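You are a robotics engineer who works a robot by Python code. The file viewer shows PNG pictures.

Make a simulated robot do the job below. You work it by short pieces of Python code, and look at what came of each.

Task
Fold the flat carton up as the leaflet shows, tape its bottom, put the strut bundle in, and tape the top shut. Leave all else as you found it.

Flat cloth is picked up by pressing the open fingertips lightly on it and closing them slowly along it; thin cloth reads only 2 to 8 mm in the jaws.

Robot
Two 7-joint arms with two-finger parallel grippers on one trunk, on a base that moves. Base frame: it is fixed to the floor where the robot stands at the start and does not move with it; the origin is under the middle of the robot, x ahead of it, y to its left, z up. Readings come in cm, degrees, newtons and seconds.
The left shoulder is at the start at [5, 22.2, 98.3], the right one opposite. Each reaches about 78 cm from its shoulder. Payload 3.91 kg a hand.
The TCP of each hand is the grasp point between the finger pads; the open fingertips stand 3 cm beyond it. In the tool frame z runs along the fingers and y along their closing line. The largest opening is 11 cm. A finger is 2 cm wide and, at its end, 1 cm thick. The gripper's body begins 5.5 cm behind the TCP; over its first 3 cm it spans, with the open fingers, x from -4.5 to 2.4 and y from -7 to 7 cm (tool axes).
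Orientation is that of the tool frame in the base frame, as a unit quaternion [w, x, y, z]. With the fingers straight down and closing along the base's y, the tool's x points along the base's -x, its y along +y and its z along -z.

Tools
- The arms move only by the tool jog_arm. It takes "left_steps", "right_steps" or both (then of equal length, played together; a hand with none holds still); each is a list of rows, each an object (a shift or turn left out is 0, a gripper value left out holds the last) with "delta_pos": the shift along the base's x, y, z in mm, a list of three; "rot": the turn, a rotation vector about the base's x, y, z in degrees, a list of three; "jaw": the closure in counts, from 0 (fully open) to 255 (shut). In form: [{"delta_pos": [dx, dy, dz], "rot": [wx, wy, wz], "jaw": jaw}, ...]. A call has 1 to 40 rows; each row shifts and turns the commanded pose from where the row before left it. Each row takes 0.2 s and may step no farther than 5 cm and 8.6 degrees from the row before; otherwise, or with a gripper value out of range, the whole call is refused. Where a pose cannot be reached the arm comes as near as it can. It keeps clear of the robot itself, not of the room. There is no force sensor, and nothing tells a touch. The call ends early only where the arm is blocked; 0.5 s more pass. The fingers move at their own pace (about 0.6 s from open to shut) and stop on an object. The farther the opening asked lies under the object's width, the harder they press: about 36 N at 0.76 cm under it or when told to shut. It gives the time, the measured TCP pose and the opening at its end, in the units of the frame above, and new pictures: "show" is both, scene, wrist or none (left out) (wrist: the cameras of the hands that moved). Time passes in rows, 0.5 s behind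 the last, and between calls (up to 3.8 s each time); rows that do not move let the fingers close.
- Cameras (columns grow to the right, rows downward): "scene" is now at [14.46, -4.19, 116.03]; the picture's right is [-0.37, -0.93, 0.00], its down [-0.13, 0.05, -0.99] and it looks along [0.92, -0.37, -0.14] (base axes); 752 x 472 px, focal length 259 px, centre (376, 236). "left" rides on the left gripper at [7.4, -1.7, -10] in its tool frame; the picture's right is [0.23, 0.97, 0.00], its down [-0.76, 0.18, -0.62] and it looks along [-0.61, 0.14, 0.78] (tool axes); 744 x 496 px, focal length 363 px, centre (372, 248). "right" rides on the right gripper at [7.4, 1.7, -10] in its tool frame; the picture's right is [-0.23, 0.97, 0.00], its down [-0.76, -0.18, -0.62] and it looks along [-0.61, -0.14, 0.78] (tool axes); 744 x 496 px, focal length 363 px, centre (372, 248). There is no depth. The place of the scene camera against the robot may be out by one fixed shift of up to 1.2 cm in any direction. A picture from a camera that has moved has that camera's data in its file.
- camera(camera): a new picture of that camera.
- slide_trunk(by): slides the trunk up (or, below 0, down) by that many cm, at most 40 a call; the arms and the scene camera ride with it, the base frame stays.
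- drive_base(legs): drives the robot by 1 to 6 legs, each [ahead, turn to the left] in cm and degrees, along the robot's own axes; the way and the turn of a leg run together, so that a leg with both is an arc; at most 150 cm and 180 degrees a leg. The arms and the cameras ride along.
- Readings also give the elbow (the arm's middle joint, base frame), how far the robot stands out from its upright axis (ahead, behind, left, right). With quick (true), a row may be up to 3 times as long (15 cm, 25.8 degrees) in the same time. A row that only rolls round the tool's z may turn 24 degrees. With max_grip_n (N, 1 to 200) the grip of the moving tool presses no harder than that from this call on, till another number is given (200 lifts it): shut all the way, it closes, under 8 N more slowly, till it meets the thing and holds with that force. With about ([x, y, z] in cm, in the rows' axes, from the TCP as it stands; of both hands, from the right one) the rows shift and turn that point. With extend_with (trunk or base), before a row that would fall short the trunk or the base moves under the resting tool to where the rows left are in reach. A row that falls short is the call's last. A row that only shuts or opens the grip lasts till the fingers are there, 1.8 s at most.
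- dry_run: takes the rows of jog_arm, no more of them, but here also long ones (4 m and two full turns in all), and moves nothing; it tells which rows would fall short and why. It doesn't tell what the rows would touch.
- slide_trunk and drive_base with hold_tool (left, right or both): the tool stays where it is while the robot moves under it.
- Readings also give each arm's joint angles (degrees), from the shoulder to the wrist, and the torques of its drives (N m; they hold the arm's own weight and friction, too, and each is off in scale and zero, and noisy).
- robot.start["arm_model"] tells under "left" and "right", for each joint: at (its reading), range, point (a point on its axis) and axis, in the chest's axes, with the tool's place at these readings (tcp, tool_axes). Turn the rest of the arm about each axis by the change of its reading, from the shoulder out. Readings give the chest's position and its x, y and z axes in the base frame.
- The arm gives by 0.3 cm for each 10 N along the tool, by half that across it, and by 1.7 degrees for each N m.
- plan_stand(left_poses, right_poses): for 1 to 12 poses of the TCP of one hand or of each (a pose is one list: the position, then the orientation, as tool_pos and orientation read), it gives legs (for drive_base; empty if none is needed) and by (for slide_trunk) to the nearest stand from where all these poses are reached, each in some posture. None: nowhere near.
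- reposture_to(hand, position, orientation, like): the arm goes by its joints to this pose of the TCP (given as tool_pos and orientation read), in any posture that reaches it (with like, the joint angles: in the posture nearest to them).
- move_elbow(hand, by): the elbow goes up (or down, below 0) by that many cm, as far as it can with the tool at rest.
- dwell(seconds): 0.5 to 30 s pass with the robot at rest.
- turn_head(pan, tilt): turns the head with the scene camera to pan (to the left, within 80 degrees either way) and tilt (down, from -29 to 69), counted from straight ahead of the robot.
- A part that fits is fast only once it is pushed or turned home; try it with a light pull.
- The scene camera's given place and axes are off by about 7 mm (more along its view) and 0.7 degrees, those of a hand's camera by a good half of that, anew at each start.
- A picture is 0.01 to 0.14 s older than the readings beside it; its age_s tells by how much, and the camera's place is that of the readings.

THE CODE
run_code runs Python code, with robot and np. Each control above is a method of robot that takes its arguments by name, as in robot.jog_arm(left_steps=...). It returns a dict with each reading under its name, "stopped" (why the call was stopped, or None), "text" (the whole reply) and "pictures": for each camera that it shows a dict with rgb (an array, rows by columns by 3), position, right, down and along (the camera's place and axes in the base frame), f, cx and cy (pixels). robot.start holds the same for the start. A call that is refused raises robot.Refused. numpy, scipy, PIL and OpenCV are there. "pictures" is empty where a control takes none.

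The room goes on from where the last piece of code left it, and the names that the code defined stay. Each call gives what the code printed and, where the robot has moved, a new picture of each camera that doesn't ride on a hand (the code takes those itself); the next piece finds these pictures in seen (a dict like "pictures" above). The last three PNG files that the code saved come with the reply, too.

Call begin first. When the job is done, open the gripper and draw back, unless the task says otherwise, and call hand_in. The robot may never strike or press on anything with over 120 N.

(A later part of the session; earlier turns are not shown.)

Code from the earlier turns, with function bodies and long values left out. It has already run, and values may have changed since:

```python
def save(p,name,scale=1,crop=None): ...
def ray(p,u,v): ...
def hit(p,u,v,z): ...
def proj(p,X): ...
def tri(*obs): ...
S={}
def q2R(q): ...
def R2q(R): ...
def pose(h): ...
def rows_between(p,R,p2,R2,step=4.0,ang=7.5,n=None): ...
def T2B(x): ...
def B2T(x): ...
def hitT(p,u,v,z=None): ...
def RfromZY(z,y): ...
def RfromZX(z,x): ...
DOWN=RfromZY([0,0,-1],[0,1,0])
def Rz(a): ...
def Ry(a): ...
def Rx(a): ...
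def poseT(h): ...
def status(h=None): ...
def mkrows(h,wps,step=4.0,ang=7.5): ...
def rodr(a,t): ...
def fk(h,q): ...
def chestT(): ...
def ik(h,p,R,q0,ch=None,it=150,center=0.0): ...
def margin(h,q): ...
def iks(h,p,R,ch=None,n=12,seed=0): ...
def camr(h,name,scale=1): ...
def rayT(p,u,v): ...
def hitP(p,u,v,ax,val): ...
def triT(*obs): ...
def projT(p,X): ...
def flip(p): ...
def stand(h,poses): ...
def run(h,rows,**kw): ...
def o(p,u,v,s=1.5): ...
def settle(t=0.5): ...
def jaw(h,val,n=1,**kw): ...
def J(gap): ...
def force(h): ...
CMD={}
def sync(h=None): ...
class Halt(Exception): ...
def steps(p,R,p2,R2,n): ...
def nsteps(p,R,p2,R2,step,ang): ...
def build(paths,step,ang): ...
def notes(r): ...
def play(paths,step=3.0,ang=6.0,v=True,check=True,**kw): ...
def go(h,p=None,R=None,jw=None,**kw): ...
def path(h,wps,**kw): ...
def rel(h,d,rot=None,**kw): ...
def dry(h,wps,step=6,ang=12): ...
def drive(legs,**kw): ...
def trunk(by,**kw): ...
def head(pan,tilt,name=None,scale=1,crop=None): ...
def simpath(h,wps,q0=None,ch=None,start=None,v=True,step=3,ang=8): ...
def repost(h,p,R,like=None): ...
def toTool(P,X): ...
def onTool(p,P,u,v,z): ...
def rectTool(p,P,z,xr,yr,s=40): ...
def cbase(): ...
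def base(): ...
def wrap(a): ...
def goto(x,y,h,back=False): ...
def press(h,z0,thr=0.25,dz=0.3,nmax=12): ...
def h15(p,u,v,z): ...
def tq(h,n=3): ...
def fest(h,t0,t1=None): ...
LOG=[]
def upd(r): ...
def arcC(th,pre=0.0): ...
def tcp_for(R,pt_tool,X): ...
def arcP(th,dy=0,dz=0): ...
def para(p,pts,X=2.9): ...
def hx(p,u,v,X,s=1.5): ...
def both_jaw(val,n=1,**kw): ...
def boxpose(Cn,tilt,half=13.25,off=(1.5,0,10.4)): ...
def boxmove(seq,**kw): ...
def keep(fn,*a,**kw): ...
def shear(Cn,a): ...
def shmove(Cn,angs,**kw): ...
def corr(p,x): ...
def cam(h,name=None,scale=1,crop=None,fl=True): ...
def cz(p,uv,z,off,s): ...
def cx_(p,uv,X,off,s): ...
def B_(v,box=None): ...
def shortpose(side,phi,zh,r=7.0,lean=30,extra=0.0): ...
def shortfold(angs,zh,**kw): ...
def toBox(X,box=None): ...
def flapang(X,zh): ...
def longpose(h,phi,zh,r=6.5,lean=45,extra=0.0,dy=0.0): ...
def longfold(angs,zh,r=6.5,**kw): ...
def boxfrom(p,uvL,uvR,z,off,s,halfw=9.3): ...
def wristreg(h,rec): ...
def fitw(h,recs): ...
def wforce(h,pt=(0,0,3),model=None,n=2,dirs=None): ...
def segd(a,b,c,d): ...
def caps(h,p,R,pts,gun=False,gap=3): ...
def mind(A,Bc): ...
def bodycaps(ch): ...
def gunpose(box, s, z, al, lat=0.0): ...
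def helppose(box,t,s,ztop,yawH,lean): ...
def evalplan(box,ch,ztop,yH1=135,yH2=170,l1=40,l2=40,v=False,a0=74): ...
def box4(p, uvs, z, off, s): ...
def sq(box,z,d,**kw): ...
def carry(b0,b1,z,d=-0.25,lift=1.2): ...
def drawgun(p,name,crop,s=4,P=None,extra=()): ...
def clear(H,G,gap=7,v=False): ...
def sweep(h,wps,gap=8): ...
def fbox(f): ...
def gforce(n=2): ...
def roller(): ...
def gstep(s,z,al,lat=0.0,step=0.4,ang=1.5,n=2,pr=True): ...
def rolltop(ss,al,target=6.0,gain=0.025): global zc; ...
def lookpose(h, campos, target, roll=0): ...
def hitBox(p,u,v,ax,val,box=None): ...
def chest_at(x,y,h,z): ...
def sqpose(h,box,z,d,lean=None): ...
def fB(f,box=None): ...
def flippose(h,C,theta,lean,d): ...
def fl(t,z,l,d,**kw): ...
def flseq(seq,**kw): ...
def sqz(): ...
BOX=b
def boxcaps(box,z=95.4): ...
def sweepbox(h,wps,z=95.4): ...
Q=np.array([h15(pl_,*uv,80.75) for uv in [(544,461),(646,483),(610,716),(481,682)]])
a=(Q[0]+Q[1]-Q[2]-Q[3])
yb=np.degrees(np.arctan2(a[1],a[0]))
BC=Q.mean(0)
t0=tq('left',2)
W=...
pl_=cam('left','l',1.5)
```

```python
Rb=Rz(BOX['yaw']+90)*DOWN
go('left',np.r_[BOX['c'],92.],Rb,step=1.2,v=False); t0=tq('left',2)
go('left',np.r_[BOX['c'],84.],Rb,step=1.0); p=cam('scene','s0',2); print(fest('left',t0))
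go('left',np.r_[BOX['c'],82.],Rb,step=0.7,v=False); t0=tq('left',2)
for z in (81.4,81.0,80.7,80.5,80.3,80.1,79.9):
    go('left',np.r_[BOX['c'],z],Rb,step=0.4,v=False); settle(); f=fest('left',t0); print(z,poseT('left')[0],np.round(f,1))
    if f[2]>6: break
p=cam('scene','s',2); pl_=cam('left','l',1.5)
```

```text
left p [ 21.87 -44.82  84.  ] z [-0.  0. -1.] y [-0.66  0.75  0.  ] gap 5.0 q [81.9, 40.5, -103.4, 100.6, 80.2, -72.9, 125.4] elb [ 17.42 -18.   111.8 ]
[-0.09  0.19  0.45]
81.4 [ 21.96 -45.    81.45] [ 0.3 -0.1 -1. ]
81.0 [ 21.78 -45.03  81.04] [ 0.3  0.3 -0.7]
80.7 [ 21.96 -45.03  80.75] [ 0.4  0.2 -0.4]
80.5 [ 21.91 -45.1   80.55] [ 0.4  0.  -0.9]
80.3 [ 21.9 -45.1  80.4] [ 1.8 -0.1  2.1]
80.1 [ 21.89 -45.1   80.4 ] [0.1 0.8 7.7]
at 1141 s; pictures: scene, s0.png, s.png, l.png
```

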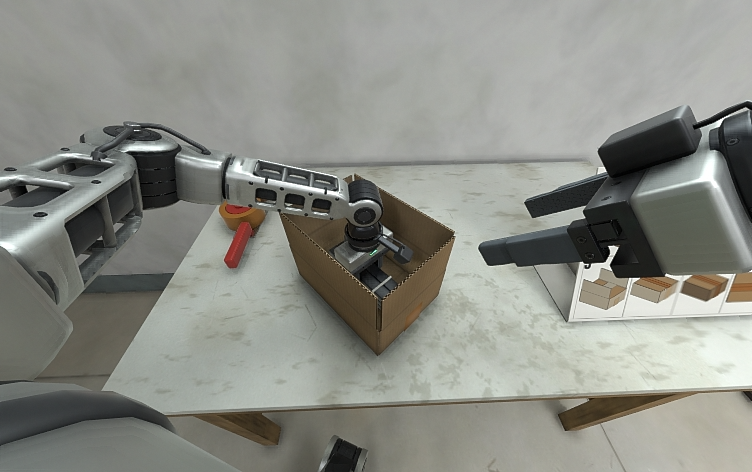

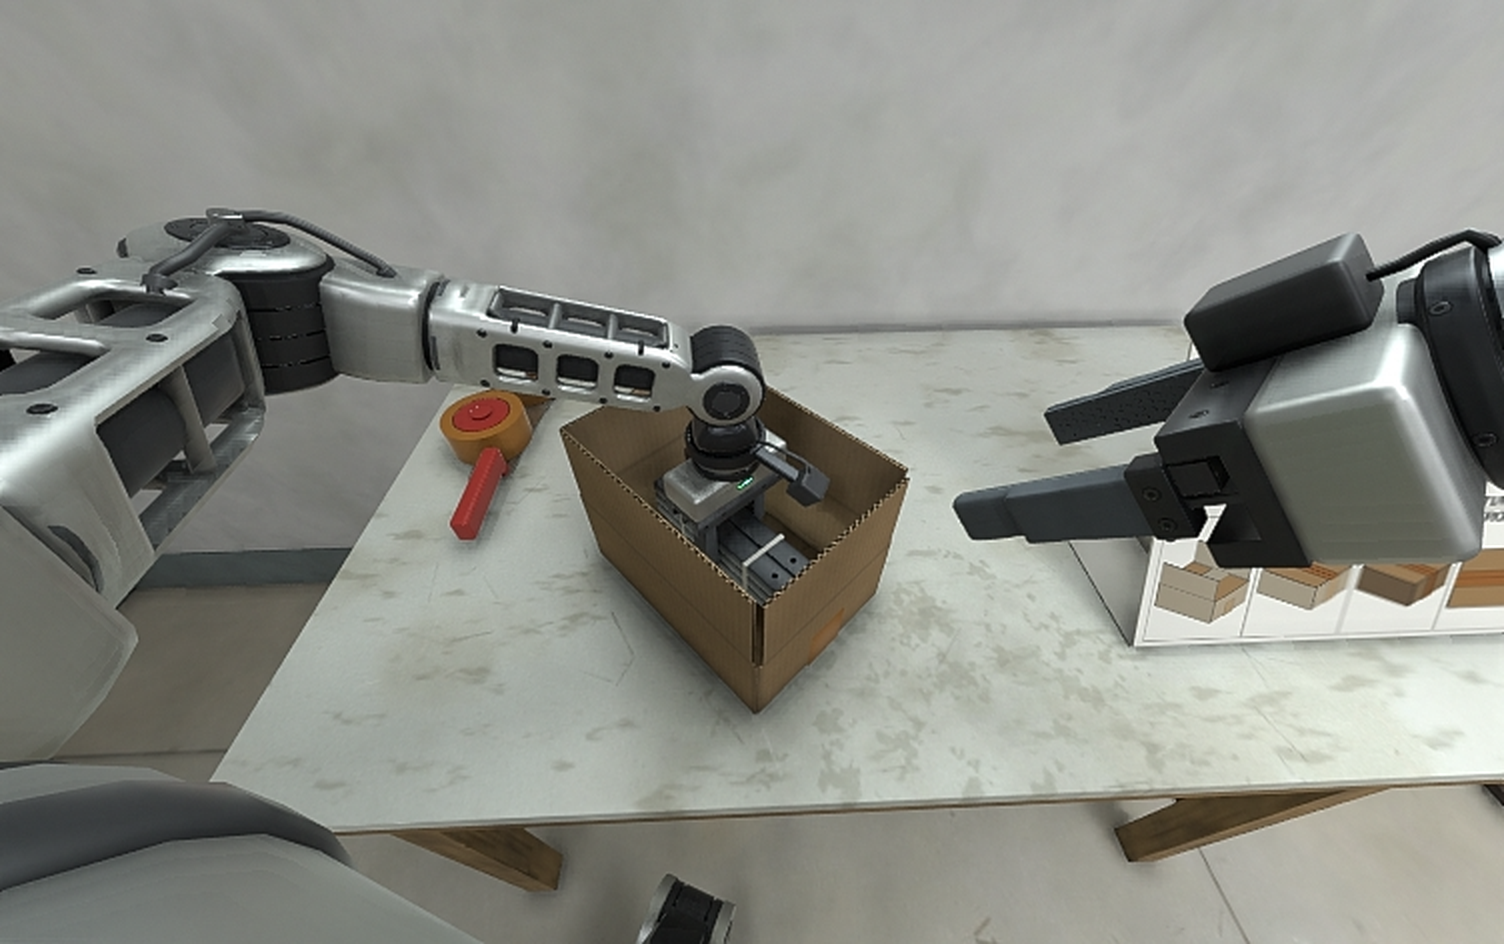

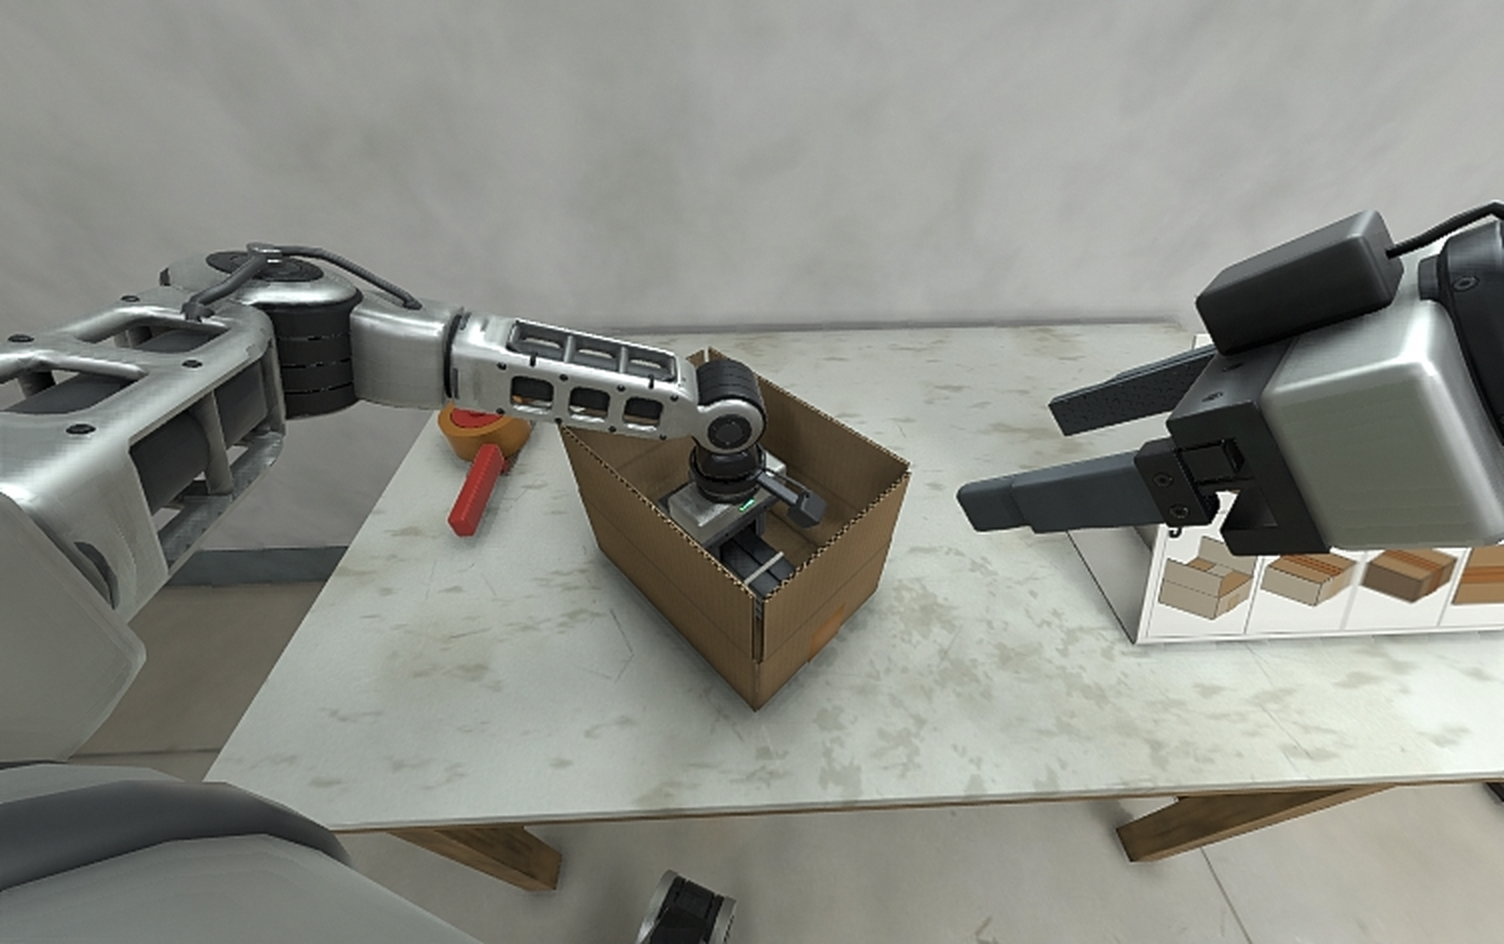

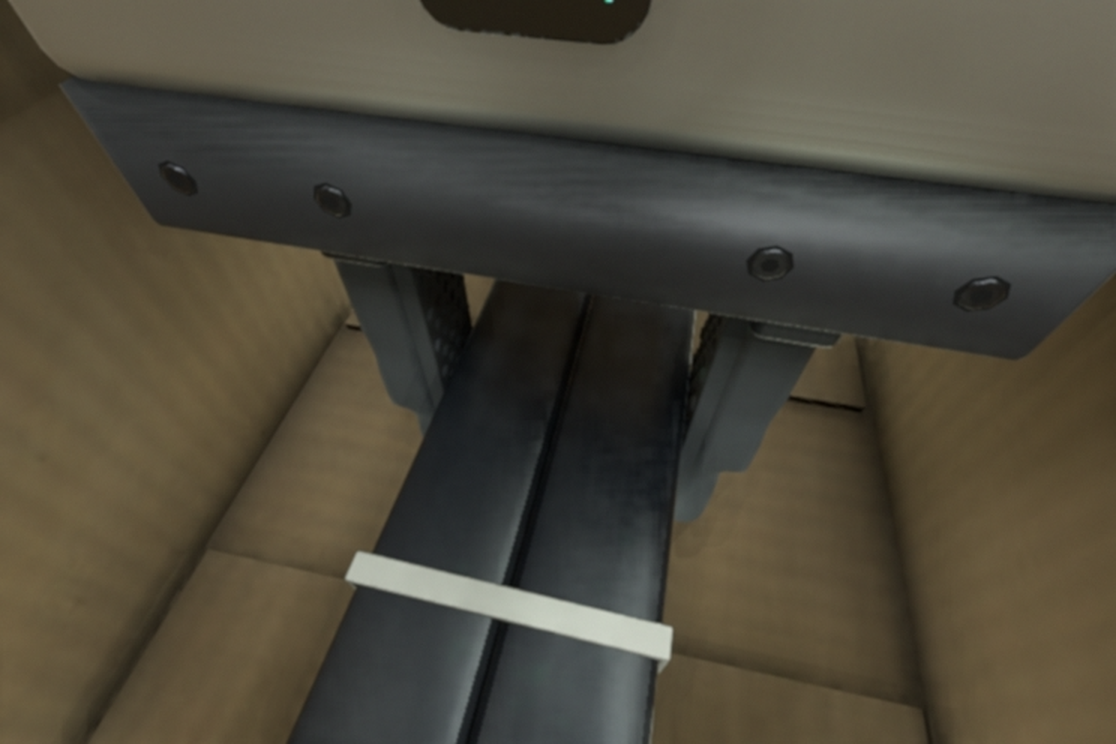

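```python
go('left',np.r_[BOX['c'],80.3],Rb,v=False)
print(jaw('left',J(8))); settle()
go('left',np.r_[BOX['c'],103.],Rb,step=1.3)
pl_=cam('left','l',1.5); p=cam('scene','s',4,(260,150,480,370))
```

```text
8.0
left p [ 21.86 -45.06 102.9 ] z [-0. -0. -1.] y [-0.66  0.75  0.  ] gap 8.0 q [101.6, 42.7, -91.6, 104.2, 99.9, -93.9, 124.9] elb [ 16.84 -16.79 119.74]
at 1147 s; pictures: scene, l.png, s.png
```

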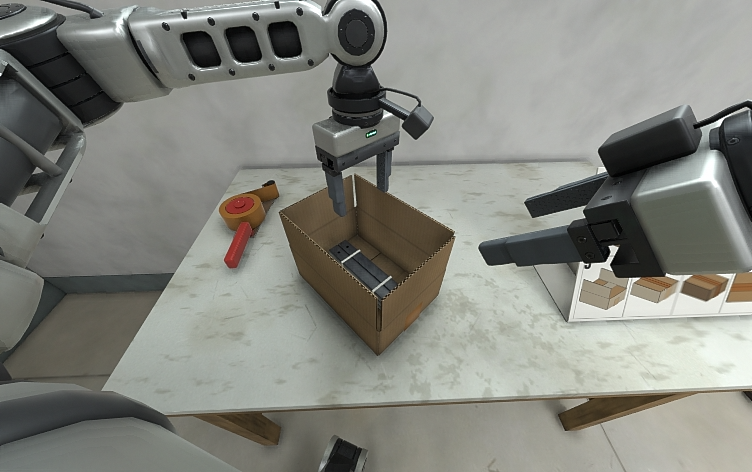

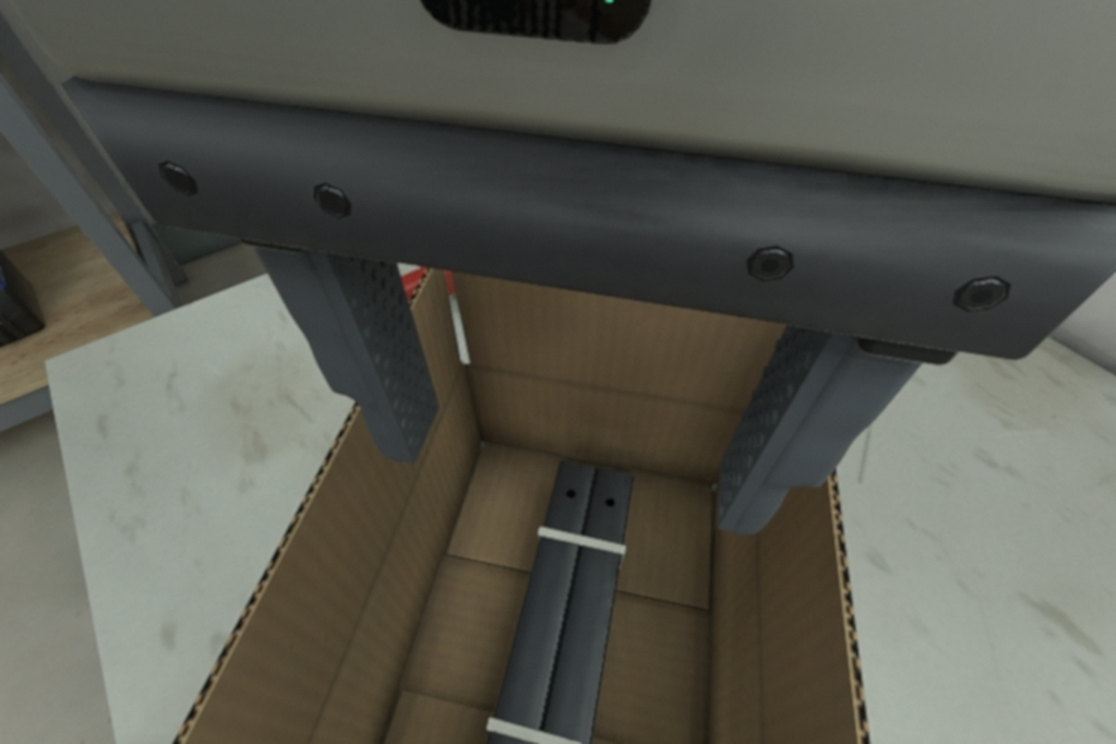

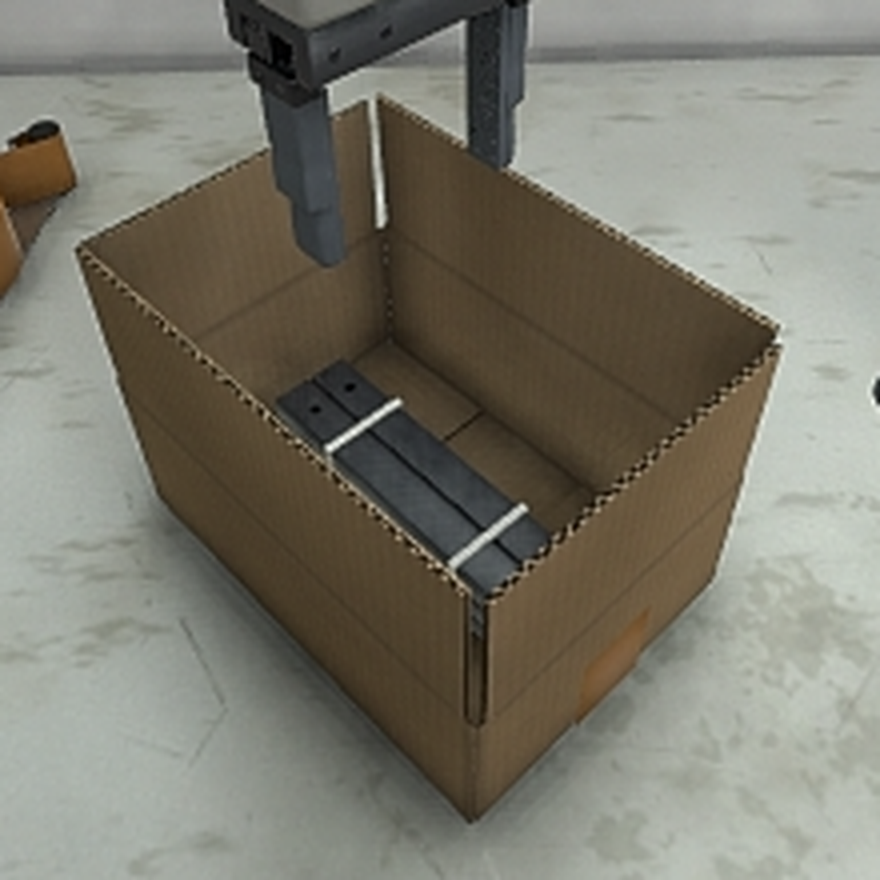

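```python
off=(260,150)
b=box4(p,[(76,250),(478,602),(784,335),(375,94)],95.3,off,4)
for nm,uv,ax,val in [('short crease',(600,622),1,-13.25),('short crease',(700,528),1,-13.25),('short tip',(640,472),1,-13.1),('long crease',(300,570),0,-9.25),('long crease',(420,683),0,-9.25),('long tip',(300,452),0,-9.1),('bottom',(474,824),1,-13.25),('far short crease in',(290,290),1,12.85),('far long crease in',(600,368),0,8.85)]:
    print(nm,np.round(hitBox(p,off[0]+uv[0]/4,off[1]+uv[1]/4,ax,val,b),2))
for uv in [(560,384),(700,402)]: print('wrist far short crease',np.round(hitBox(pl_,uv[0]/1.5,uv[1]/1.5,1,12.85,b),2))
for uv in [(756,600),(761,720)]: print('wrist long crease',np.round(hitBox(pl_,uv[0]/1.5,uv[1]/1.5,0,8.85,b),2))
print(LOG[-12:] if isinstance(LOG,list) and LOG and isinstance(LOG[0],str) else type(LOG))
```

```text
[ 21.9  -45.03  95.3 ] yaw -47.9 -47.6  L 25.83 W 18.10
short crease [ -1.88 -13.25  85.76]
short crease [  5.36 -13.25  85.37]
short tip [ -0.66 -13.1   94.94]
long crease [-9.25 -1.87 85.26]
long crease [-9.25 -9.87 85.77]
long tip [-9.1  -3.52 95.06]
bottom [ -9.47 -13.25  77.45]
far short crease in [ 1.7  12.85 85.84]
far long crease in [ 8.85 -4.09 86.73]
wrist far short crease [-2.66 12.85 85.95]
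wrist far short crease [ 5.88 12.85 86.49]
wrist long crease [ 8.85  1.75 87.01]
wrist long crease [ 8.85 -3.06 87.49]
<class 'list'>
at 1147 s; pictures: none, as the robot has not moved
```

```python
BOX={'c':np.array([21.95,-45.0]),'yaw':-48.2}
ZS,ZL=85.85,86.25
def up(P,dz): return (P[0]+[0,0,dz],P[1])
W={'left':[(np.r_[BOX['c']+[3,5],105.],Rz(-20)*DOWN),(np.r_[BOX['c']+[8,10],105.],Rz(-85)*Ry(-15)*DOWN),up(shortpose('left',-25,ZS),9)+(J(5),),shortpose('left',-25,ZS)],
   'right':[CMD['right'],CMD['right'],up(shortpose('right',-25,ZS),9)+(J(5),),shortpose('right',-25,ZS)]}
for h in W:
    F=[shortpose(h,a,ZS) for a in range(-10,113,15)]
    sweep(h,W[h]); sweepbox(h,W[h]); simpath(h,W[h]+F)
```

```text
ik err 0.00 lowest 91.2 other (np.float64(12.4), 'cam', 'f2') body (np.float64(22.5), 'cam', 'chest') leaf (np.float64(34.4), 'body', 'left') q [  81.   47.  -80.   52.  112.  -99. -109.]
box clearance (np.float64(2.8), 'f1', 'e1') end (np.float64(3.7), 'f1', 'e1')
[ 24.95 -40.   105.  ] err 0.00 [109.  50. -97. 102. 103. -95.  54.] elb [ 15. -13. 121.]
[ 29.95 -35.   105.  ] err 0.00 [ 98.  63. -85.  97. 102. -89. -27.] elb [ 13.  -8. 117.]
[ 35.84 -32.58 103.24] err 0.00 [  93.   47.  -85.   52.  117. -106. -105.] elb [ 17. -15. 116.]
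[ 35.84 -32.58  94.24] err 0.00 [  81.   47.  -80.   52.  112.  -99. -109.] elb [ 16. -15. 112.]
[ 34.58 -33.71  95.13] err 0.00 [  81.   49.  -80.   59.  112.  -98. -104.] elb [ 16. -14. 112.]
[ 33.14 -34.99  95.52] err 0.00 [  81.   50.  -79.   65.  113.  -96. -100.] elb [ 16. -13. 112.]
[ 31.65 -36.33  95.35] err 0.00 [ 80.  51. -79.  70. 113. -94. -96.] elb [ 16. -13. 112.]
[ 30.23 -37.6   94.61] err 0.00 [ 78.  51. -78.  74. 112. -92. -93.] elb [ 15. -12. 111.]
[ 29.01 -38.69  93.34] err 0.00 [ 76.  51. -77.  78. 111. -90. -91.] elb [ 15. -12. 110.]
[ 28.17 -39.44  91.8 ] err 0.00 [ 73.  51. -77.  79. 110. -88. -90.] elb [ 15. -12. 109.]
[ 27.71 -39.85  90.33] err 0.00 [ 71.  51. -76.  80. 108. -86. -89.] elb [ 15. -13. 109.]
[ 27.5  -40.04  88.73] err 0.00 [ 68.  50. -75.  80. 107. -85. -90.] elb [ 15. -13. 108.]
[ 27.58 -39.97  87.07] err 0.00 [ 66.  49. -74.  78. 106. -84. -91.] elb [ 15. -13. 107.]
ik err 0.00 lowest 91.2 other (np.float64(6.9), 'block', 'cam') body (np.float64(10.3), 'body', 'chest') leaf (np.float64(23.1), 'body', 'left') q [ 77.  35. -87. 128.  65. -67.  31.]
box clearance (np.float64(2.8), 'f1', 'e3') end (np.float64(3.7), 'f1', 'e3')
[  4.18 -60.68 110.7 ] err 0.00 [ 88.  48. -63. 138.  89. -71.  29.] elb [-17. -94. 115.]
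[  4.18 -60.68 110.7 ] err 0.00 [ 91.  49. -65. 138.  90. -69.  29.] elb [-17. -94. 116.]
[  8.06 -57.42 103.24] err 0.00 [ 92.  34. -82. 127.  82. -70.  31.] elb [-10. -90. 116.]
[  8.06 -57.42  94.24] err 0.00 [ 77.  35. -87. 128.  65. -67.  31.] elb [-11. -90. 109.]
[  9.32 -56.29  95.13] err 0.00 [ 78.  31. -85. 125.  66. -69.  31.] elb [ -9. -89. 109.]
[ 10.76 -55.01  95.52] err 0.00 [ 78.  28. -85. 121.  66. -69.  31.] elb [ -8. -88. 110.]
[ 12.25 -53.67  95.35] err 0.00 [ 79.  24. -85. 117.  66. -69.  30.] elb [ -6. -86. 110.]
[ 13.67 -52.4   94.61] err 0.00 [ 78.  20. -85. 113.  65. -68.  30.] elb [ -5. -85. 109.]
[ 14.89 -51.31  93.34] err 0.00 [ 76.  17. -86. 109.  63. -68.  29.] elb [ -5. -84. 108.]
[ 15.73 -50.56  91.8 ] err 0.00 [ 74.  15. -86. 106.  61. -67.  28.] elb [ -4. -83. 107.]
[ 16.19 -50.15  90.33] err 0.00 [ 71.  14. -86. 104.  59. -66.  26.] elb [ -4. -82. 106.]
[ 16.4  -49.96  88.73] err 0.00 [ 68.  14. -86. 102.  57. -66.  25.] elb [ -5. -82. 104.]
[ 16.32 -50.03  87.07] err 0.00 [ 65.  14. -85. 101.  54. -65.  24.] elb [ -5. -81. 103.]
at 1147 s; pictures: none, as the robot has not moved
```

```python
play(W,step=1.8,ang=6)
shortfold([-10,0,15,30,45],ZS,step=0.8)
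p=cam('scene','s',3,(200,80,540,400))
```

```text
left p [ 35.77 -32.41  94.03] z [-0.37 -0.34 -0.86] y [ 0.67 -0.74  0.  ] gap 4.97 q [82.4, 47.5, -82.9, 53.2, 113.4, -98.3, -108.6] elb [ 16.4  -14.35 111.75]
right p [  7.84 -57.44  94.23] z [ 0.37  0.34 -0.87] y [-0.67  0.74 -0.  ] gap 5.0 q [73.3, 34.7, -81.1, 128.3, 64.6, -71.2, 28.9] elb [-11.28 -90.27 106.97]
left p [ 29.23 -38.23  93.82] z [-0.37 -0.33 -0.87] y [ 0.67 -0.74  0.  ] gap 4.97 q [80.0, 52.3, -82.6, 77.6, 114.0, -88.7, -91.5] elb [ 15.22 -12.   111.83]
right p [ 14.27 -51.8   93.84] z [ 0.37  0.33 -0.87] y [-0.67  0.74 -0.  ] gap 5.0 q [74.1, 18.0, -82.2, 110.4, 63.1, -71.0, 27.6] elb [ -4.74 -83.88 106.89]
at 1159 s; pictures: scene, s.png
```

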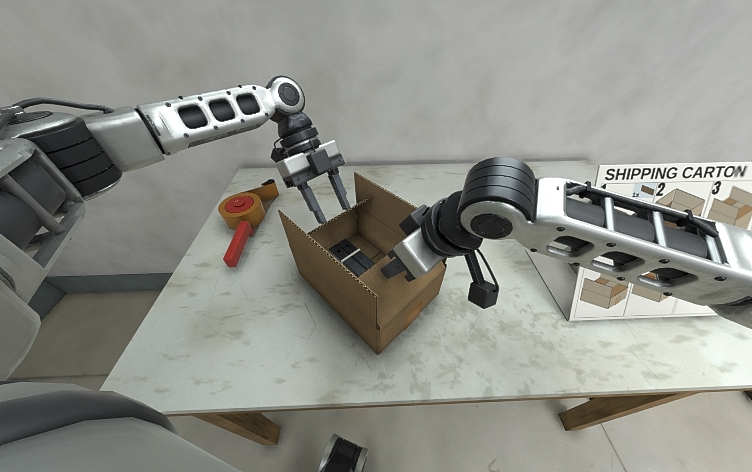

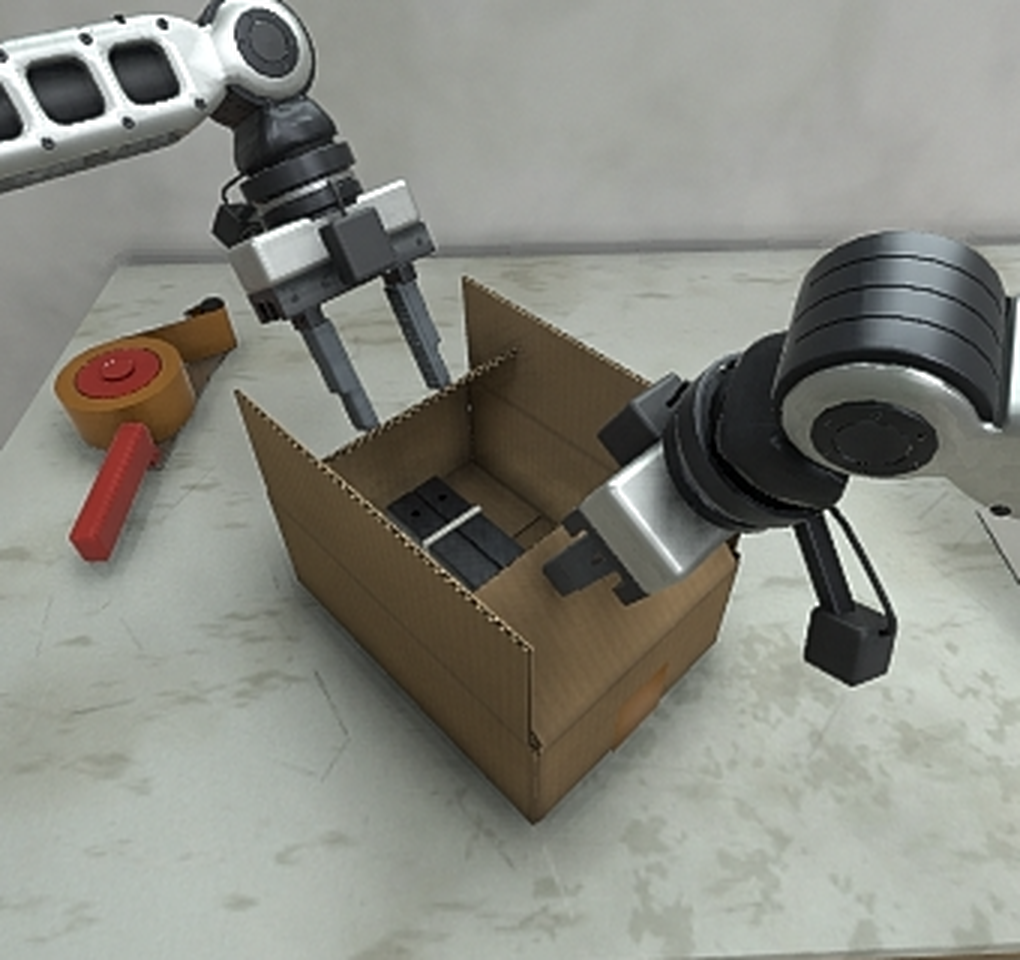

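```python
shortfold([60,75,90,100,111],ZS,step=0.7)
p=cam('scene','s0',3,(200,80,540,400))
upd(robot.dwell(seconds=25))
shortfold([100,85,70],ZS,step=0.8,v=False)
play({h:[up(shortpose(h,40,ZS),7)] for h in CMD},step=1.5)
p=cam('scene','s',3,(200,80,540,400)); pl_=cam('left','l')
```

```text
left p [ 27.35 -40.13  86.91] z [-0.37 -0.34 -0.86] y [ 0.67 -0.74  0.  ] gap 4.97 q [71.7, 50.0, -83.6, 78.3, 110.8, -80.0, -92.6] elb [ 15.17 -13.   108.6 ]
right p [ 16.33 -49.99  87.12] z [ 0.38  0.34 -0.86] y [-0.67  0.74 -0.  ] gap 5.0 q [67.5, 14.0, -87.9, 101.4, 55.4, -63.1, 25.5] elb [ -4.95 -81.64 103.68]
left p [ 29.56 -38.02 101.2 ] z [-0.37 -0.33 -0.87] y [ 0.66 -0.75  0.  ] gap 4.97 q [85.3, 52.0, -78.2, 76.8, 115.6, -97.1, -87.9] elb [ 15.43 -12.24 114.05]
right p [ 14.01 -52.07 101.26] z [ 0.37  0.33 -0.87] y [-0.67  0.74  0.  ] gap 5.0 q [80.9, 18.1, -76.3, 112.4, 71.8, -76.7, 28.6] elb [ -4.46 -84.33 111.24]
at 1190 s; pictures: scene, s0.png, s.png, l.png
```

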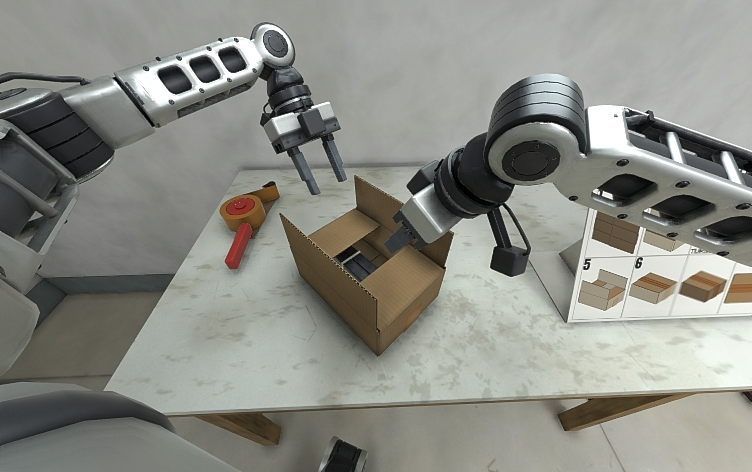

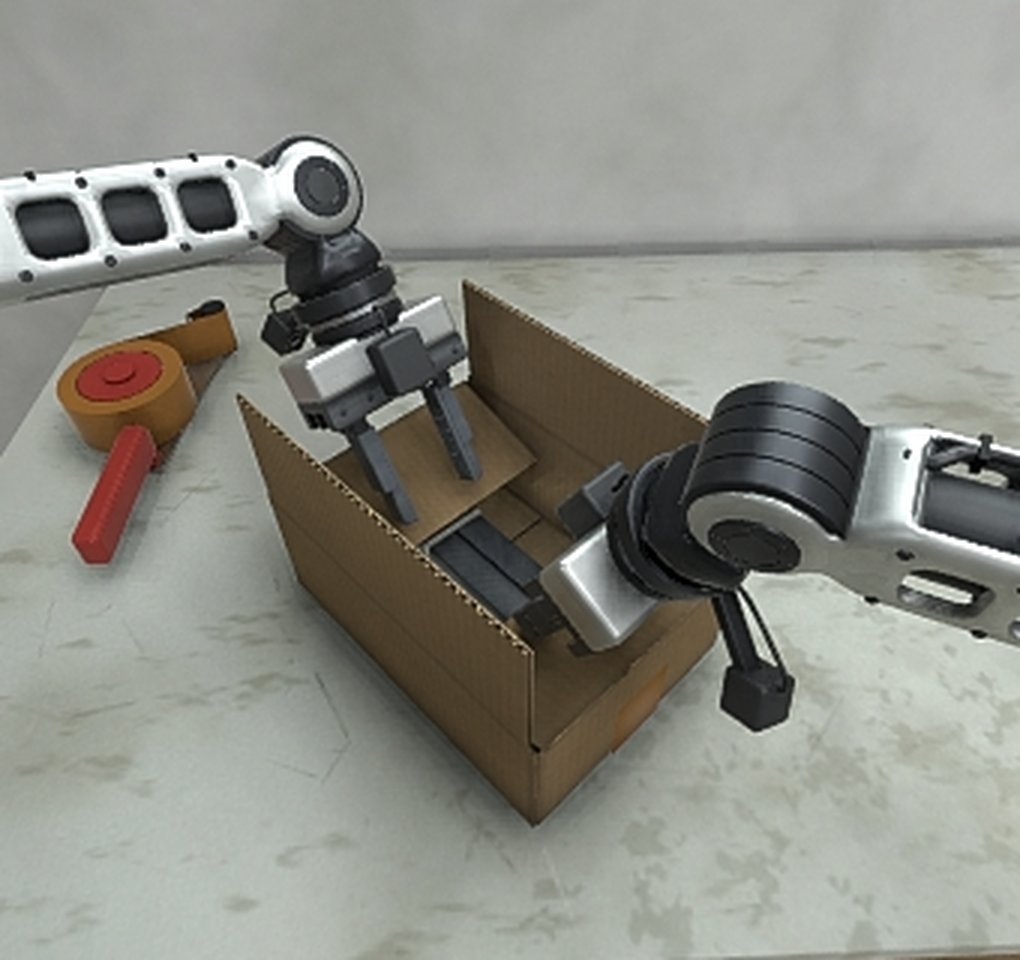

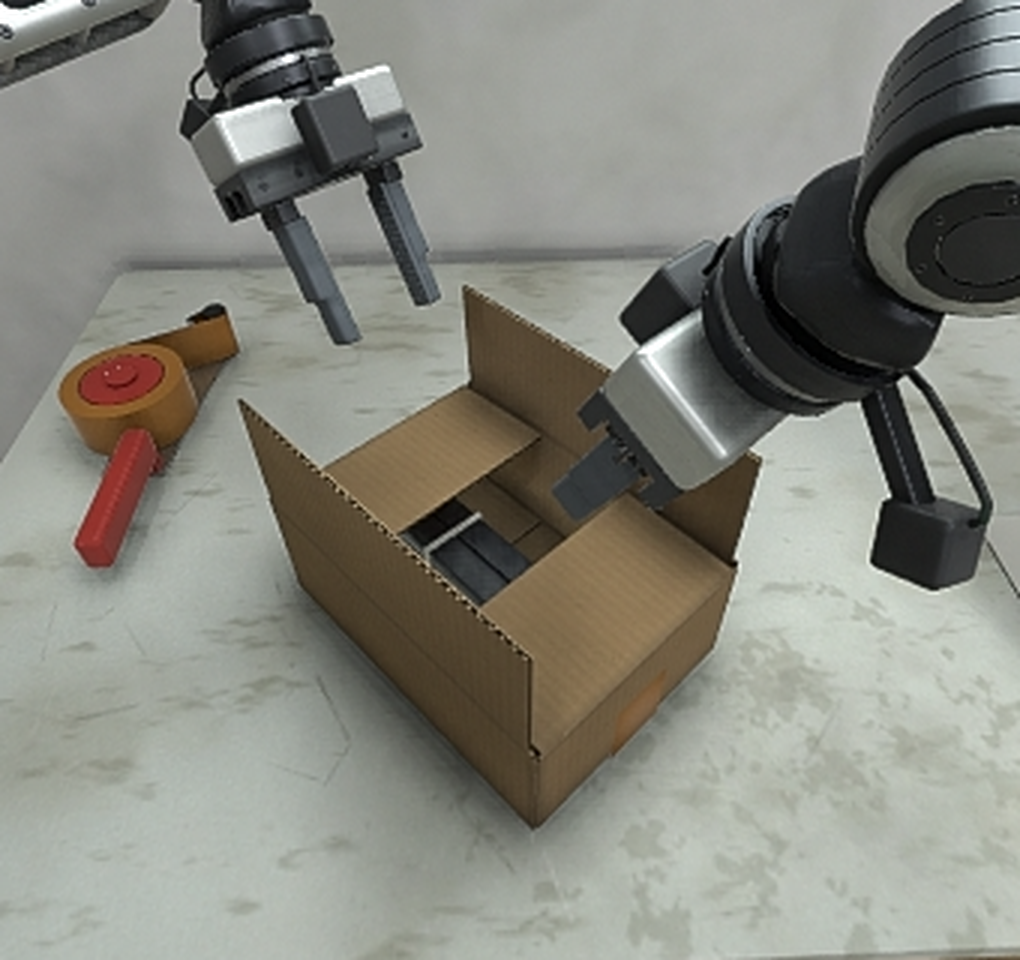

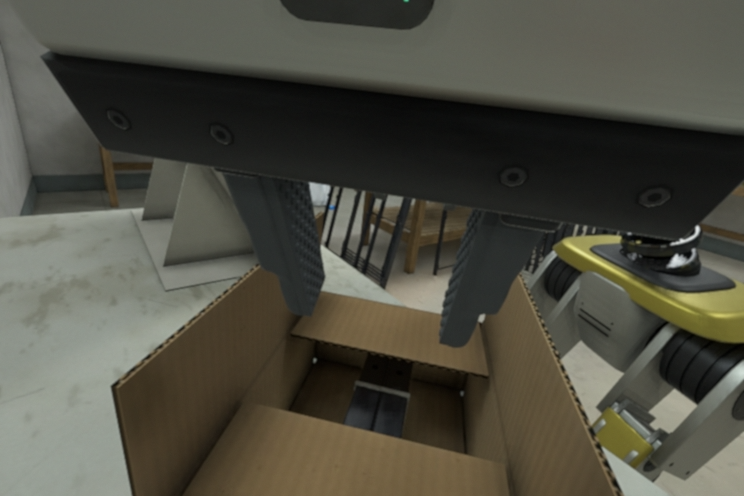

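```python
W={h:[up(longpose(h,-20,ZL),8)+(255,),longpose(h,-20,ZL)] for h in CMD}
for h in W:
    F=[longpose(h,a,ZL) for a in range(0,91,15)]
    sweep(h,W[h]+F); simpath(h,W[h]+F)
# hand-to-hand clearance along the fold
c,Rc=chestT(); q={h:S[h+'_joint angles'] for h in CMD}
for a in (-20,0,30,60,75,90):
    C={}
    for h in CMD:
        P=longpose(h,a,ZL); q[h],e,pts=ik(h,*P,q[h],it=60,center=0.3); C[h]=caps(h,*P,pts,gap=0)
    print(a,mind(C['left'],C['right']))
```

```text
ik err 0.00 lowest 86.7 other (np.float64(9.5), 'f2', 'f2') body (np.float64(22.3), 'fore', 'chest') leaf (np.float64(28.1), 'f1', 'left') q [ 60.  42. -64.  73. 113. -88. -91.]
[ 31.96 -53.02 101.96] err 0.00 [  83.   21.  -68.   40.  116. -102.  -92.] elb [ 18. -28. 112.]
[ 31.96 -53.02  93.96] err 0.00 [ 74.  19. -65.  36. 109. -98. -99.] elb [ 18. -29. 108.]
[ 30.43 -51.3   94.87] err 0.00 [ 72.  26. -65.  50. 112. -96. -93.] elb [ 18. -25. 108.]
[ 29.37 -50.11  95.04] err 0.00 [ 71.  31. -65.  57. 114. -95. -91.] elb [ 17. -22. 108.]
[ 28.26 -48.87  94.78] err 0.00 [ 70.  34. -66.  63. 115. -94. -89.] elb [ 17. -20. 107.]
[ 27.19 -47.68  94.05] err 0.00 [ 68.  38. -65.  68. 115. -92. -88.] elb [ 17. -19. 107.]
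[ 26.26 -46.63  92.86] err 0.00 [ 65.  40. -65.  71. 115. -91. -88.] elb [ 16. -17. 106.]
[ 25.56 -45.86  91.27] err 0.00 [ 63.  42. -65.  73. 114. -89. -89.] elb [ 15. -16. 105.]
[ 25.2  -45.45  89.39] err 0.00 [ 60.  42. -64.  73. 113. -88. -91.] elb [ 15. -16. 105.]
ik err 0.00 lowest 86.7 other (np.float64(9.2), 'f2', 'f2') body (np.float64(7.2), 'fore', 'chest') leaf (np.float64(21.6), 'up', 'left') q [ 59.   9. -82.  99.  41. -56.  27.]
[ 11.94 -36.98 101.96] err 0.00 [ 86.  -2. -88. 111.  51. -66.  56.] elb [  1. -75. 114.]
[ 11.94 -36.98  93.96] err 0.00 [ 70.  -1. -91. 109.  37. -65.  51.] elb [ -1. -75. 105.]
[ 13.47 -38.7   94.87] err 0.00 [ 70.   1. -88. 109.  40. -65.  47.] elb [ -2. -76. 105.]
[ 14.53 -39.89  95.04] err 0.00 [ 69.   3. -86. 108.  41. -64.  44.] elb [ -2. -77. 105.]
[ 15.64 -41.13  94.78] err 0.00 [ 68.   5. -85. 107.  42. -62.  40.] elb [ -3. -78. 105.]
[ 16.71 -42.32  94.05] err 0.00 [ 67.   7. -84. 105.  43. -61.  37.] elb [ -3. -78. 104.]
[ 17.64 -43.37  92.86] err 0.00 [ 65.   8. -83. 103.  43. -59.  33.] elb [ -4. -79. 103.]
[ 18.34 -44.14  91.27] err 0.00 [ 62.   9. -82. 101.  42. -58.  30.] elb [ -5. -79. 102.]
[ 18.7  -44.55  89.39] err 0.00 [ 59.   9. -82.  99.  41. -56.  27.] elb [ -5. -79. 100.]
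-20 (np.float64(5.3), 'up', 'block')
0 (np.float64(8.1), 'up', 'body')
30 (np.float64(9.7), 'body', 'f2')
60 (np.float64(4.3), 'f2', 'f2')
75 (np.float64(2.3), 'f2', 'f2')
90 (np.float64(1.3), 'f2', 'f2')
at 1190 s; pictures: none, as the robot has not moved
```

```python
W={h:[up(longpose(h,-14,ZL),8)+(255,),longpose(h,-14,ZL)] for h in CMD}
play(W,step=1.3,ang=5)
p=cam('scene','s0',3,(200,80,540,400))
longfold([0,15,30,45],ZL,step=0.6)
p=cam('scene','s',3,(200,80,540,400))
```

```text
left p [ 31.31 -52.38  94.2 ] z [-0.53 -0.47 -0.71] y [ 0.66 -0.75  0.01] gap 0.01 q [77.0, 23.1, -75.1, 41.7, 119.3, -94.1, -98.1] elb [ 17.71 -26.55 109.48]
right p [ 12.29 -37.35  94.26] z [ 0.53  0.47 -0.7 ] y [-0.67  0.75 -0.  ] gap 0.02 q [69.4, -0.7, -90.0, 109.3, 37.3, -65.5, 50.2] elb [ -1.55 -75.21 104.56]
left p [ 27.28 -47.85  93.98] z [-0.51 -0.48 -0.71] y [ 0.67 -0.74  0.02] gap 0.01 q [72.4, 39.6, -74.6, 68.6, 120.8, -87.1, -90.4] elb [ 16.97 -17.67 108.8 ]
right p [ 16.32 -42.02  94.26] z [ 0.52  0.49 -0.7 ] y [-0.68  0.74  0.01] gap 0.02 q [71.5, 6.9, -88.5, 105.7, 45.0, -56.9, 40.8] elb [ -2.55 -78.44 105.9 ]
at 1197 s; pictures: scene, s0.png, s.png
```

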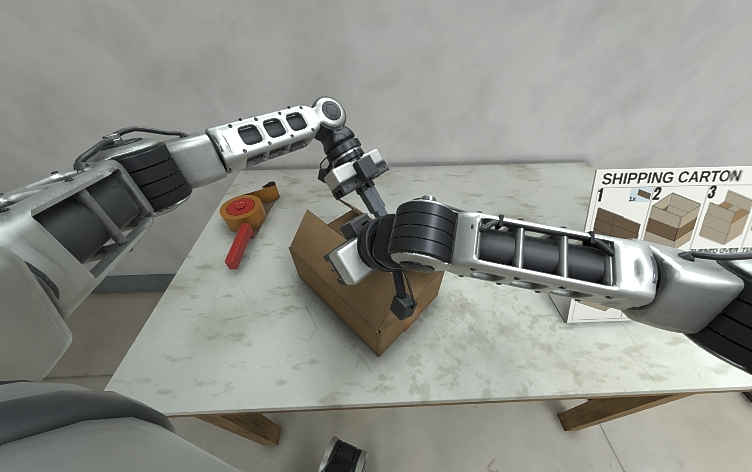

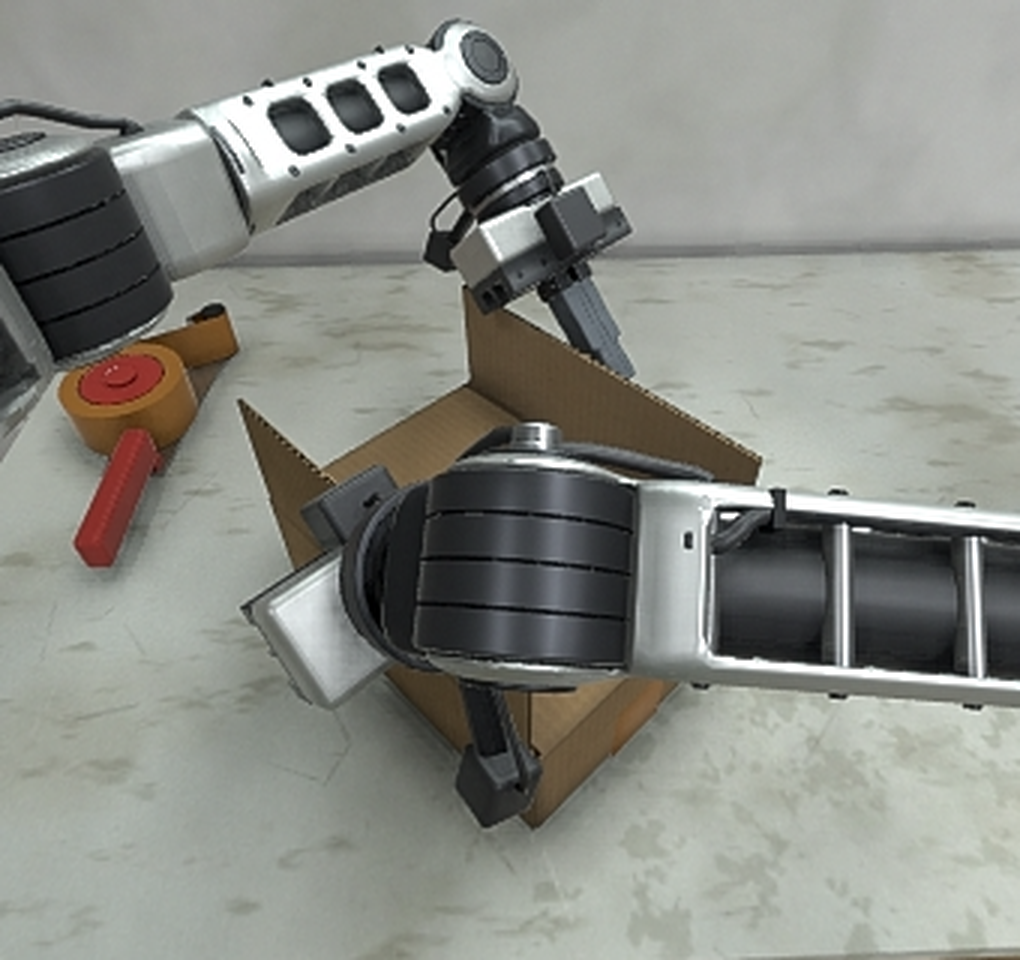

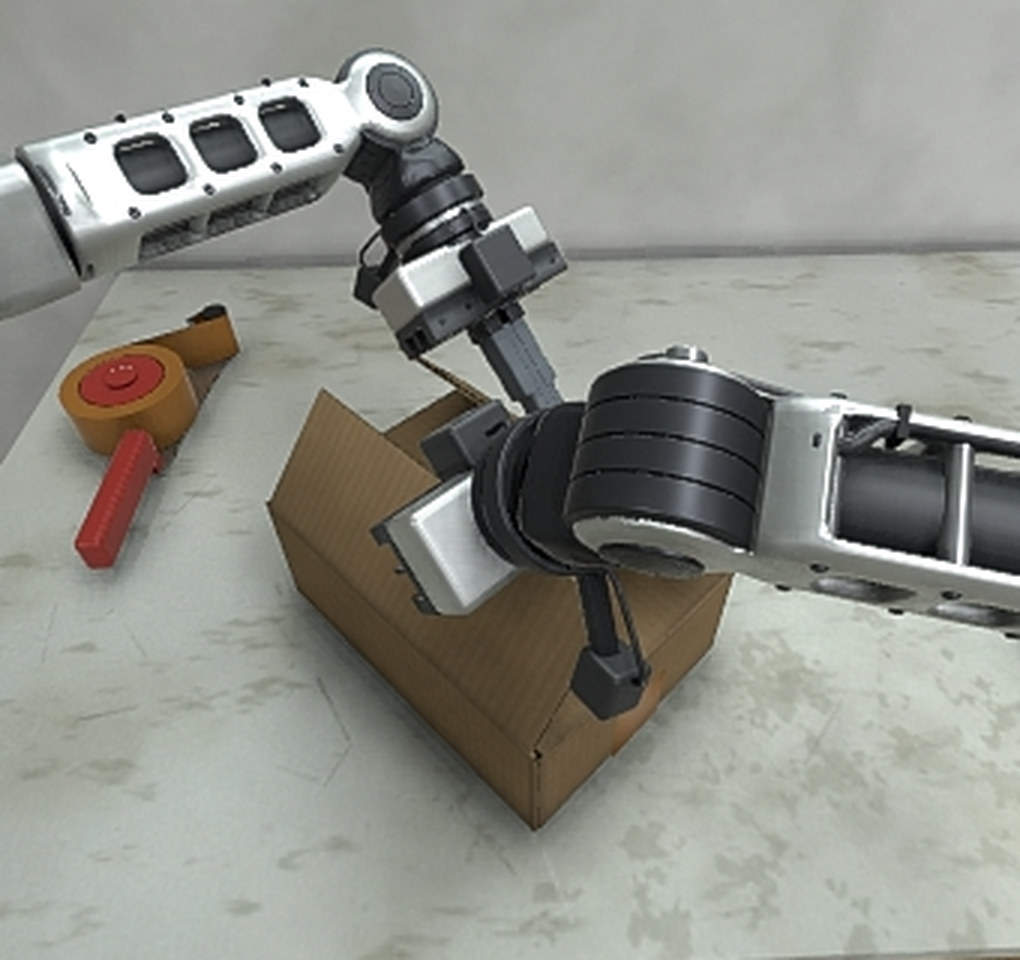

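```python
longfold([60,72,80],ZL,step=0.6,v=False)
T1={h:tq(h) for h in CMD}
def tipz(h):
    P=poseT(h); return round(min((P[0]+P[1].apply([x,0,2.95]))[2] for x in(-0.9,0.9)),2)
for a in (85,88,90,92,94,96):
    longfold([a],ZL,step=0.3,v=False); settle(); F=[fB(fest(h,T1[h])) for h in CMD]; print(a,F,[tipz(h) for h in CMD])
    if min(F[0][2],F[1][2])>2.5 or max(F[0][2],F[1][2])>6: break
upd(robot.dwell(seconds=25))
F=[fB(fest(h,T1[h])) for h in CMD]; print(a,F,[tipz(h) for h in CMD])
p=cam('scene','s',3,(200,80,540,400)); pl_=cam('left','l')
```

```text
85 [array([-1.9,  0.3,  0.9]), array([ 1.8, -0.1,  0.5])] [np.float64(87.55), np.float64(87.57)]
88 [array([-3.1,  1.4,  0.8]), array([ 3.1, -0.2,  1. ])] [np.float64(87.05), np.float64(87.23)]
90 [array([-3.1,  0.8,  0.3]), array([2.5, 0.1, 1.1])] [np.float64(86.72), np.float64(86.93)]
92 [array([-3. ,  0.8,  0.6]), array([2.7, 0.8, 0.8])] [np.float64(86.49), np.float64(86.71)]
94 [array([-2.9,  0.9,  1.7]), array([2.4, 0.9, 1.9])] [np.float64(86.51), np.float64(86.54)]
96 [array([-4. ,  1.1,  6.6]), array([ 3.8, -0.4,  4.6])] [np.float64(86.49), np.float64(86.46)]
96 [array([-4.2,  1.4,  6.1]), array([ 4. , -0.9,  4.8])] [np.float64(86.49), np.float64(86.46)]
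at 1235 s; pictures: scene, s.png, l.png
```

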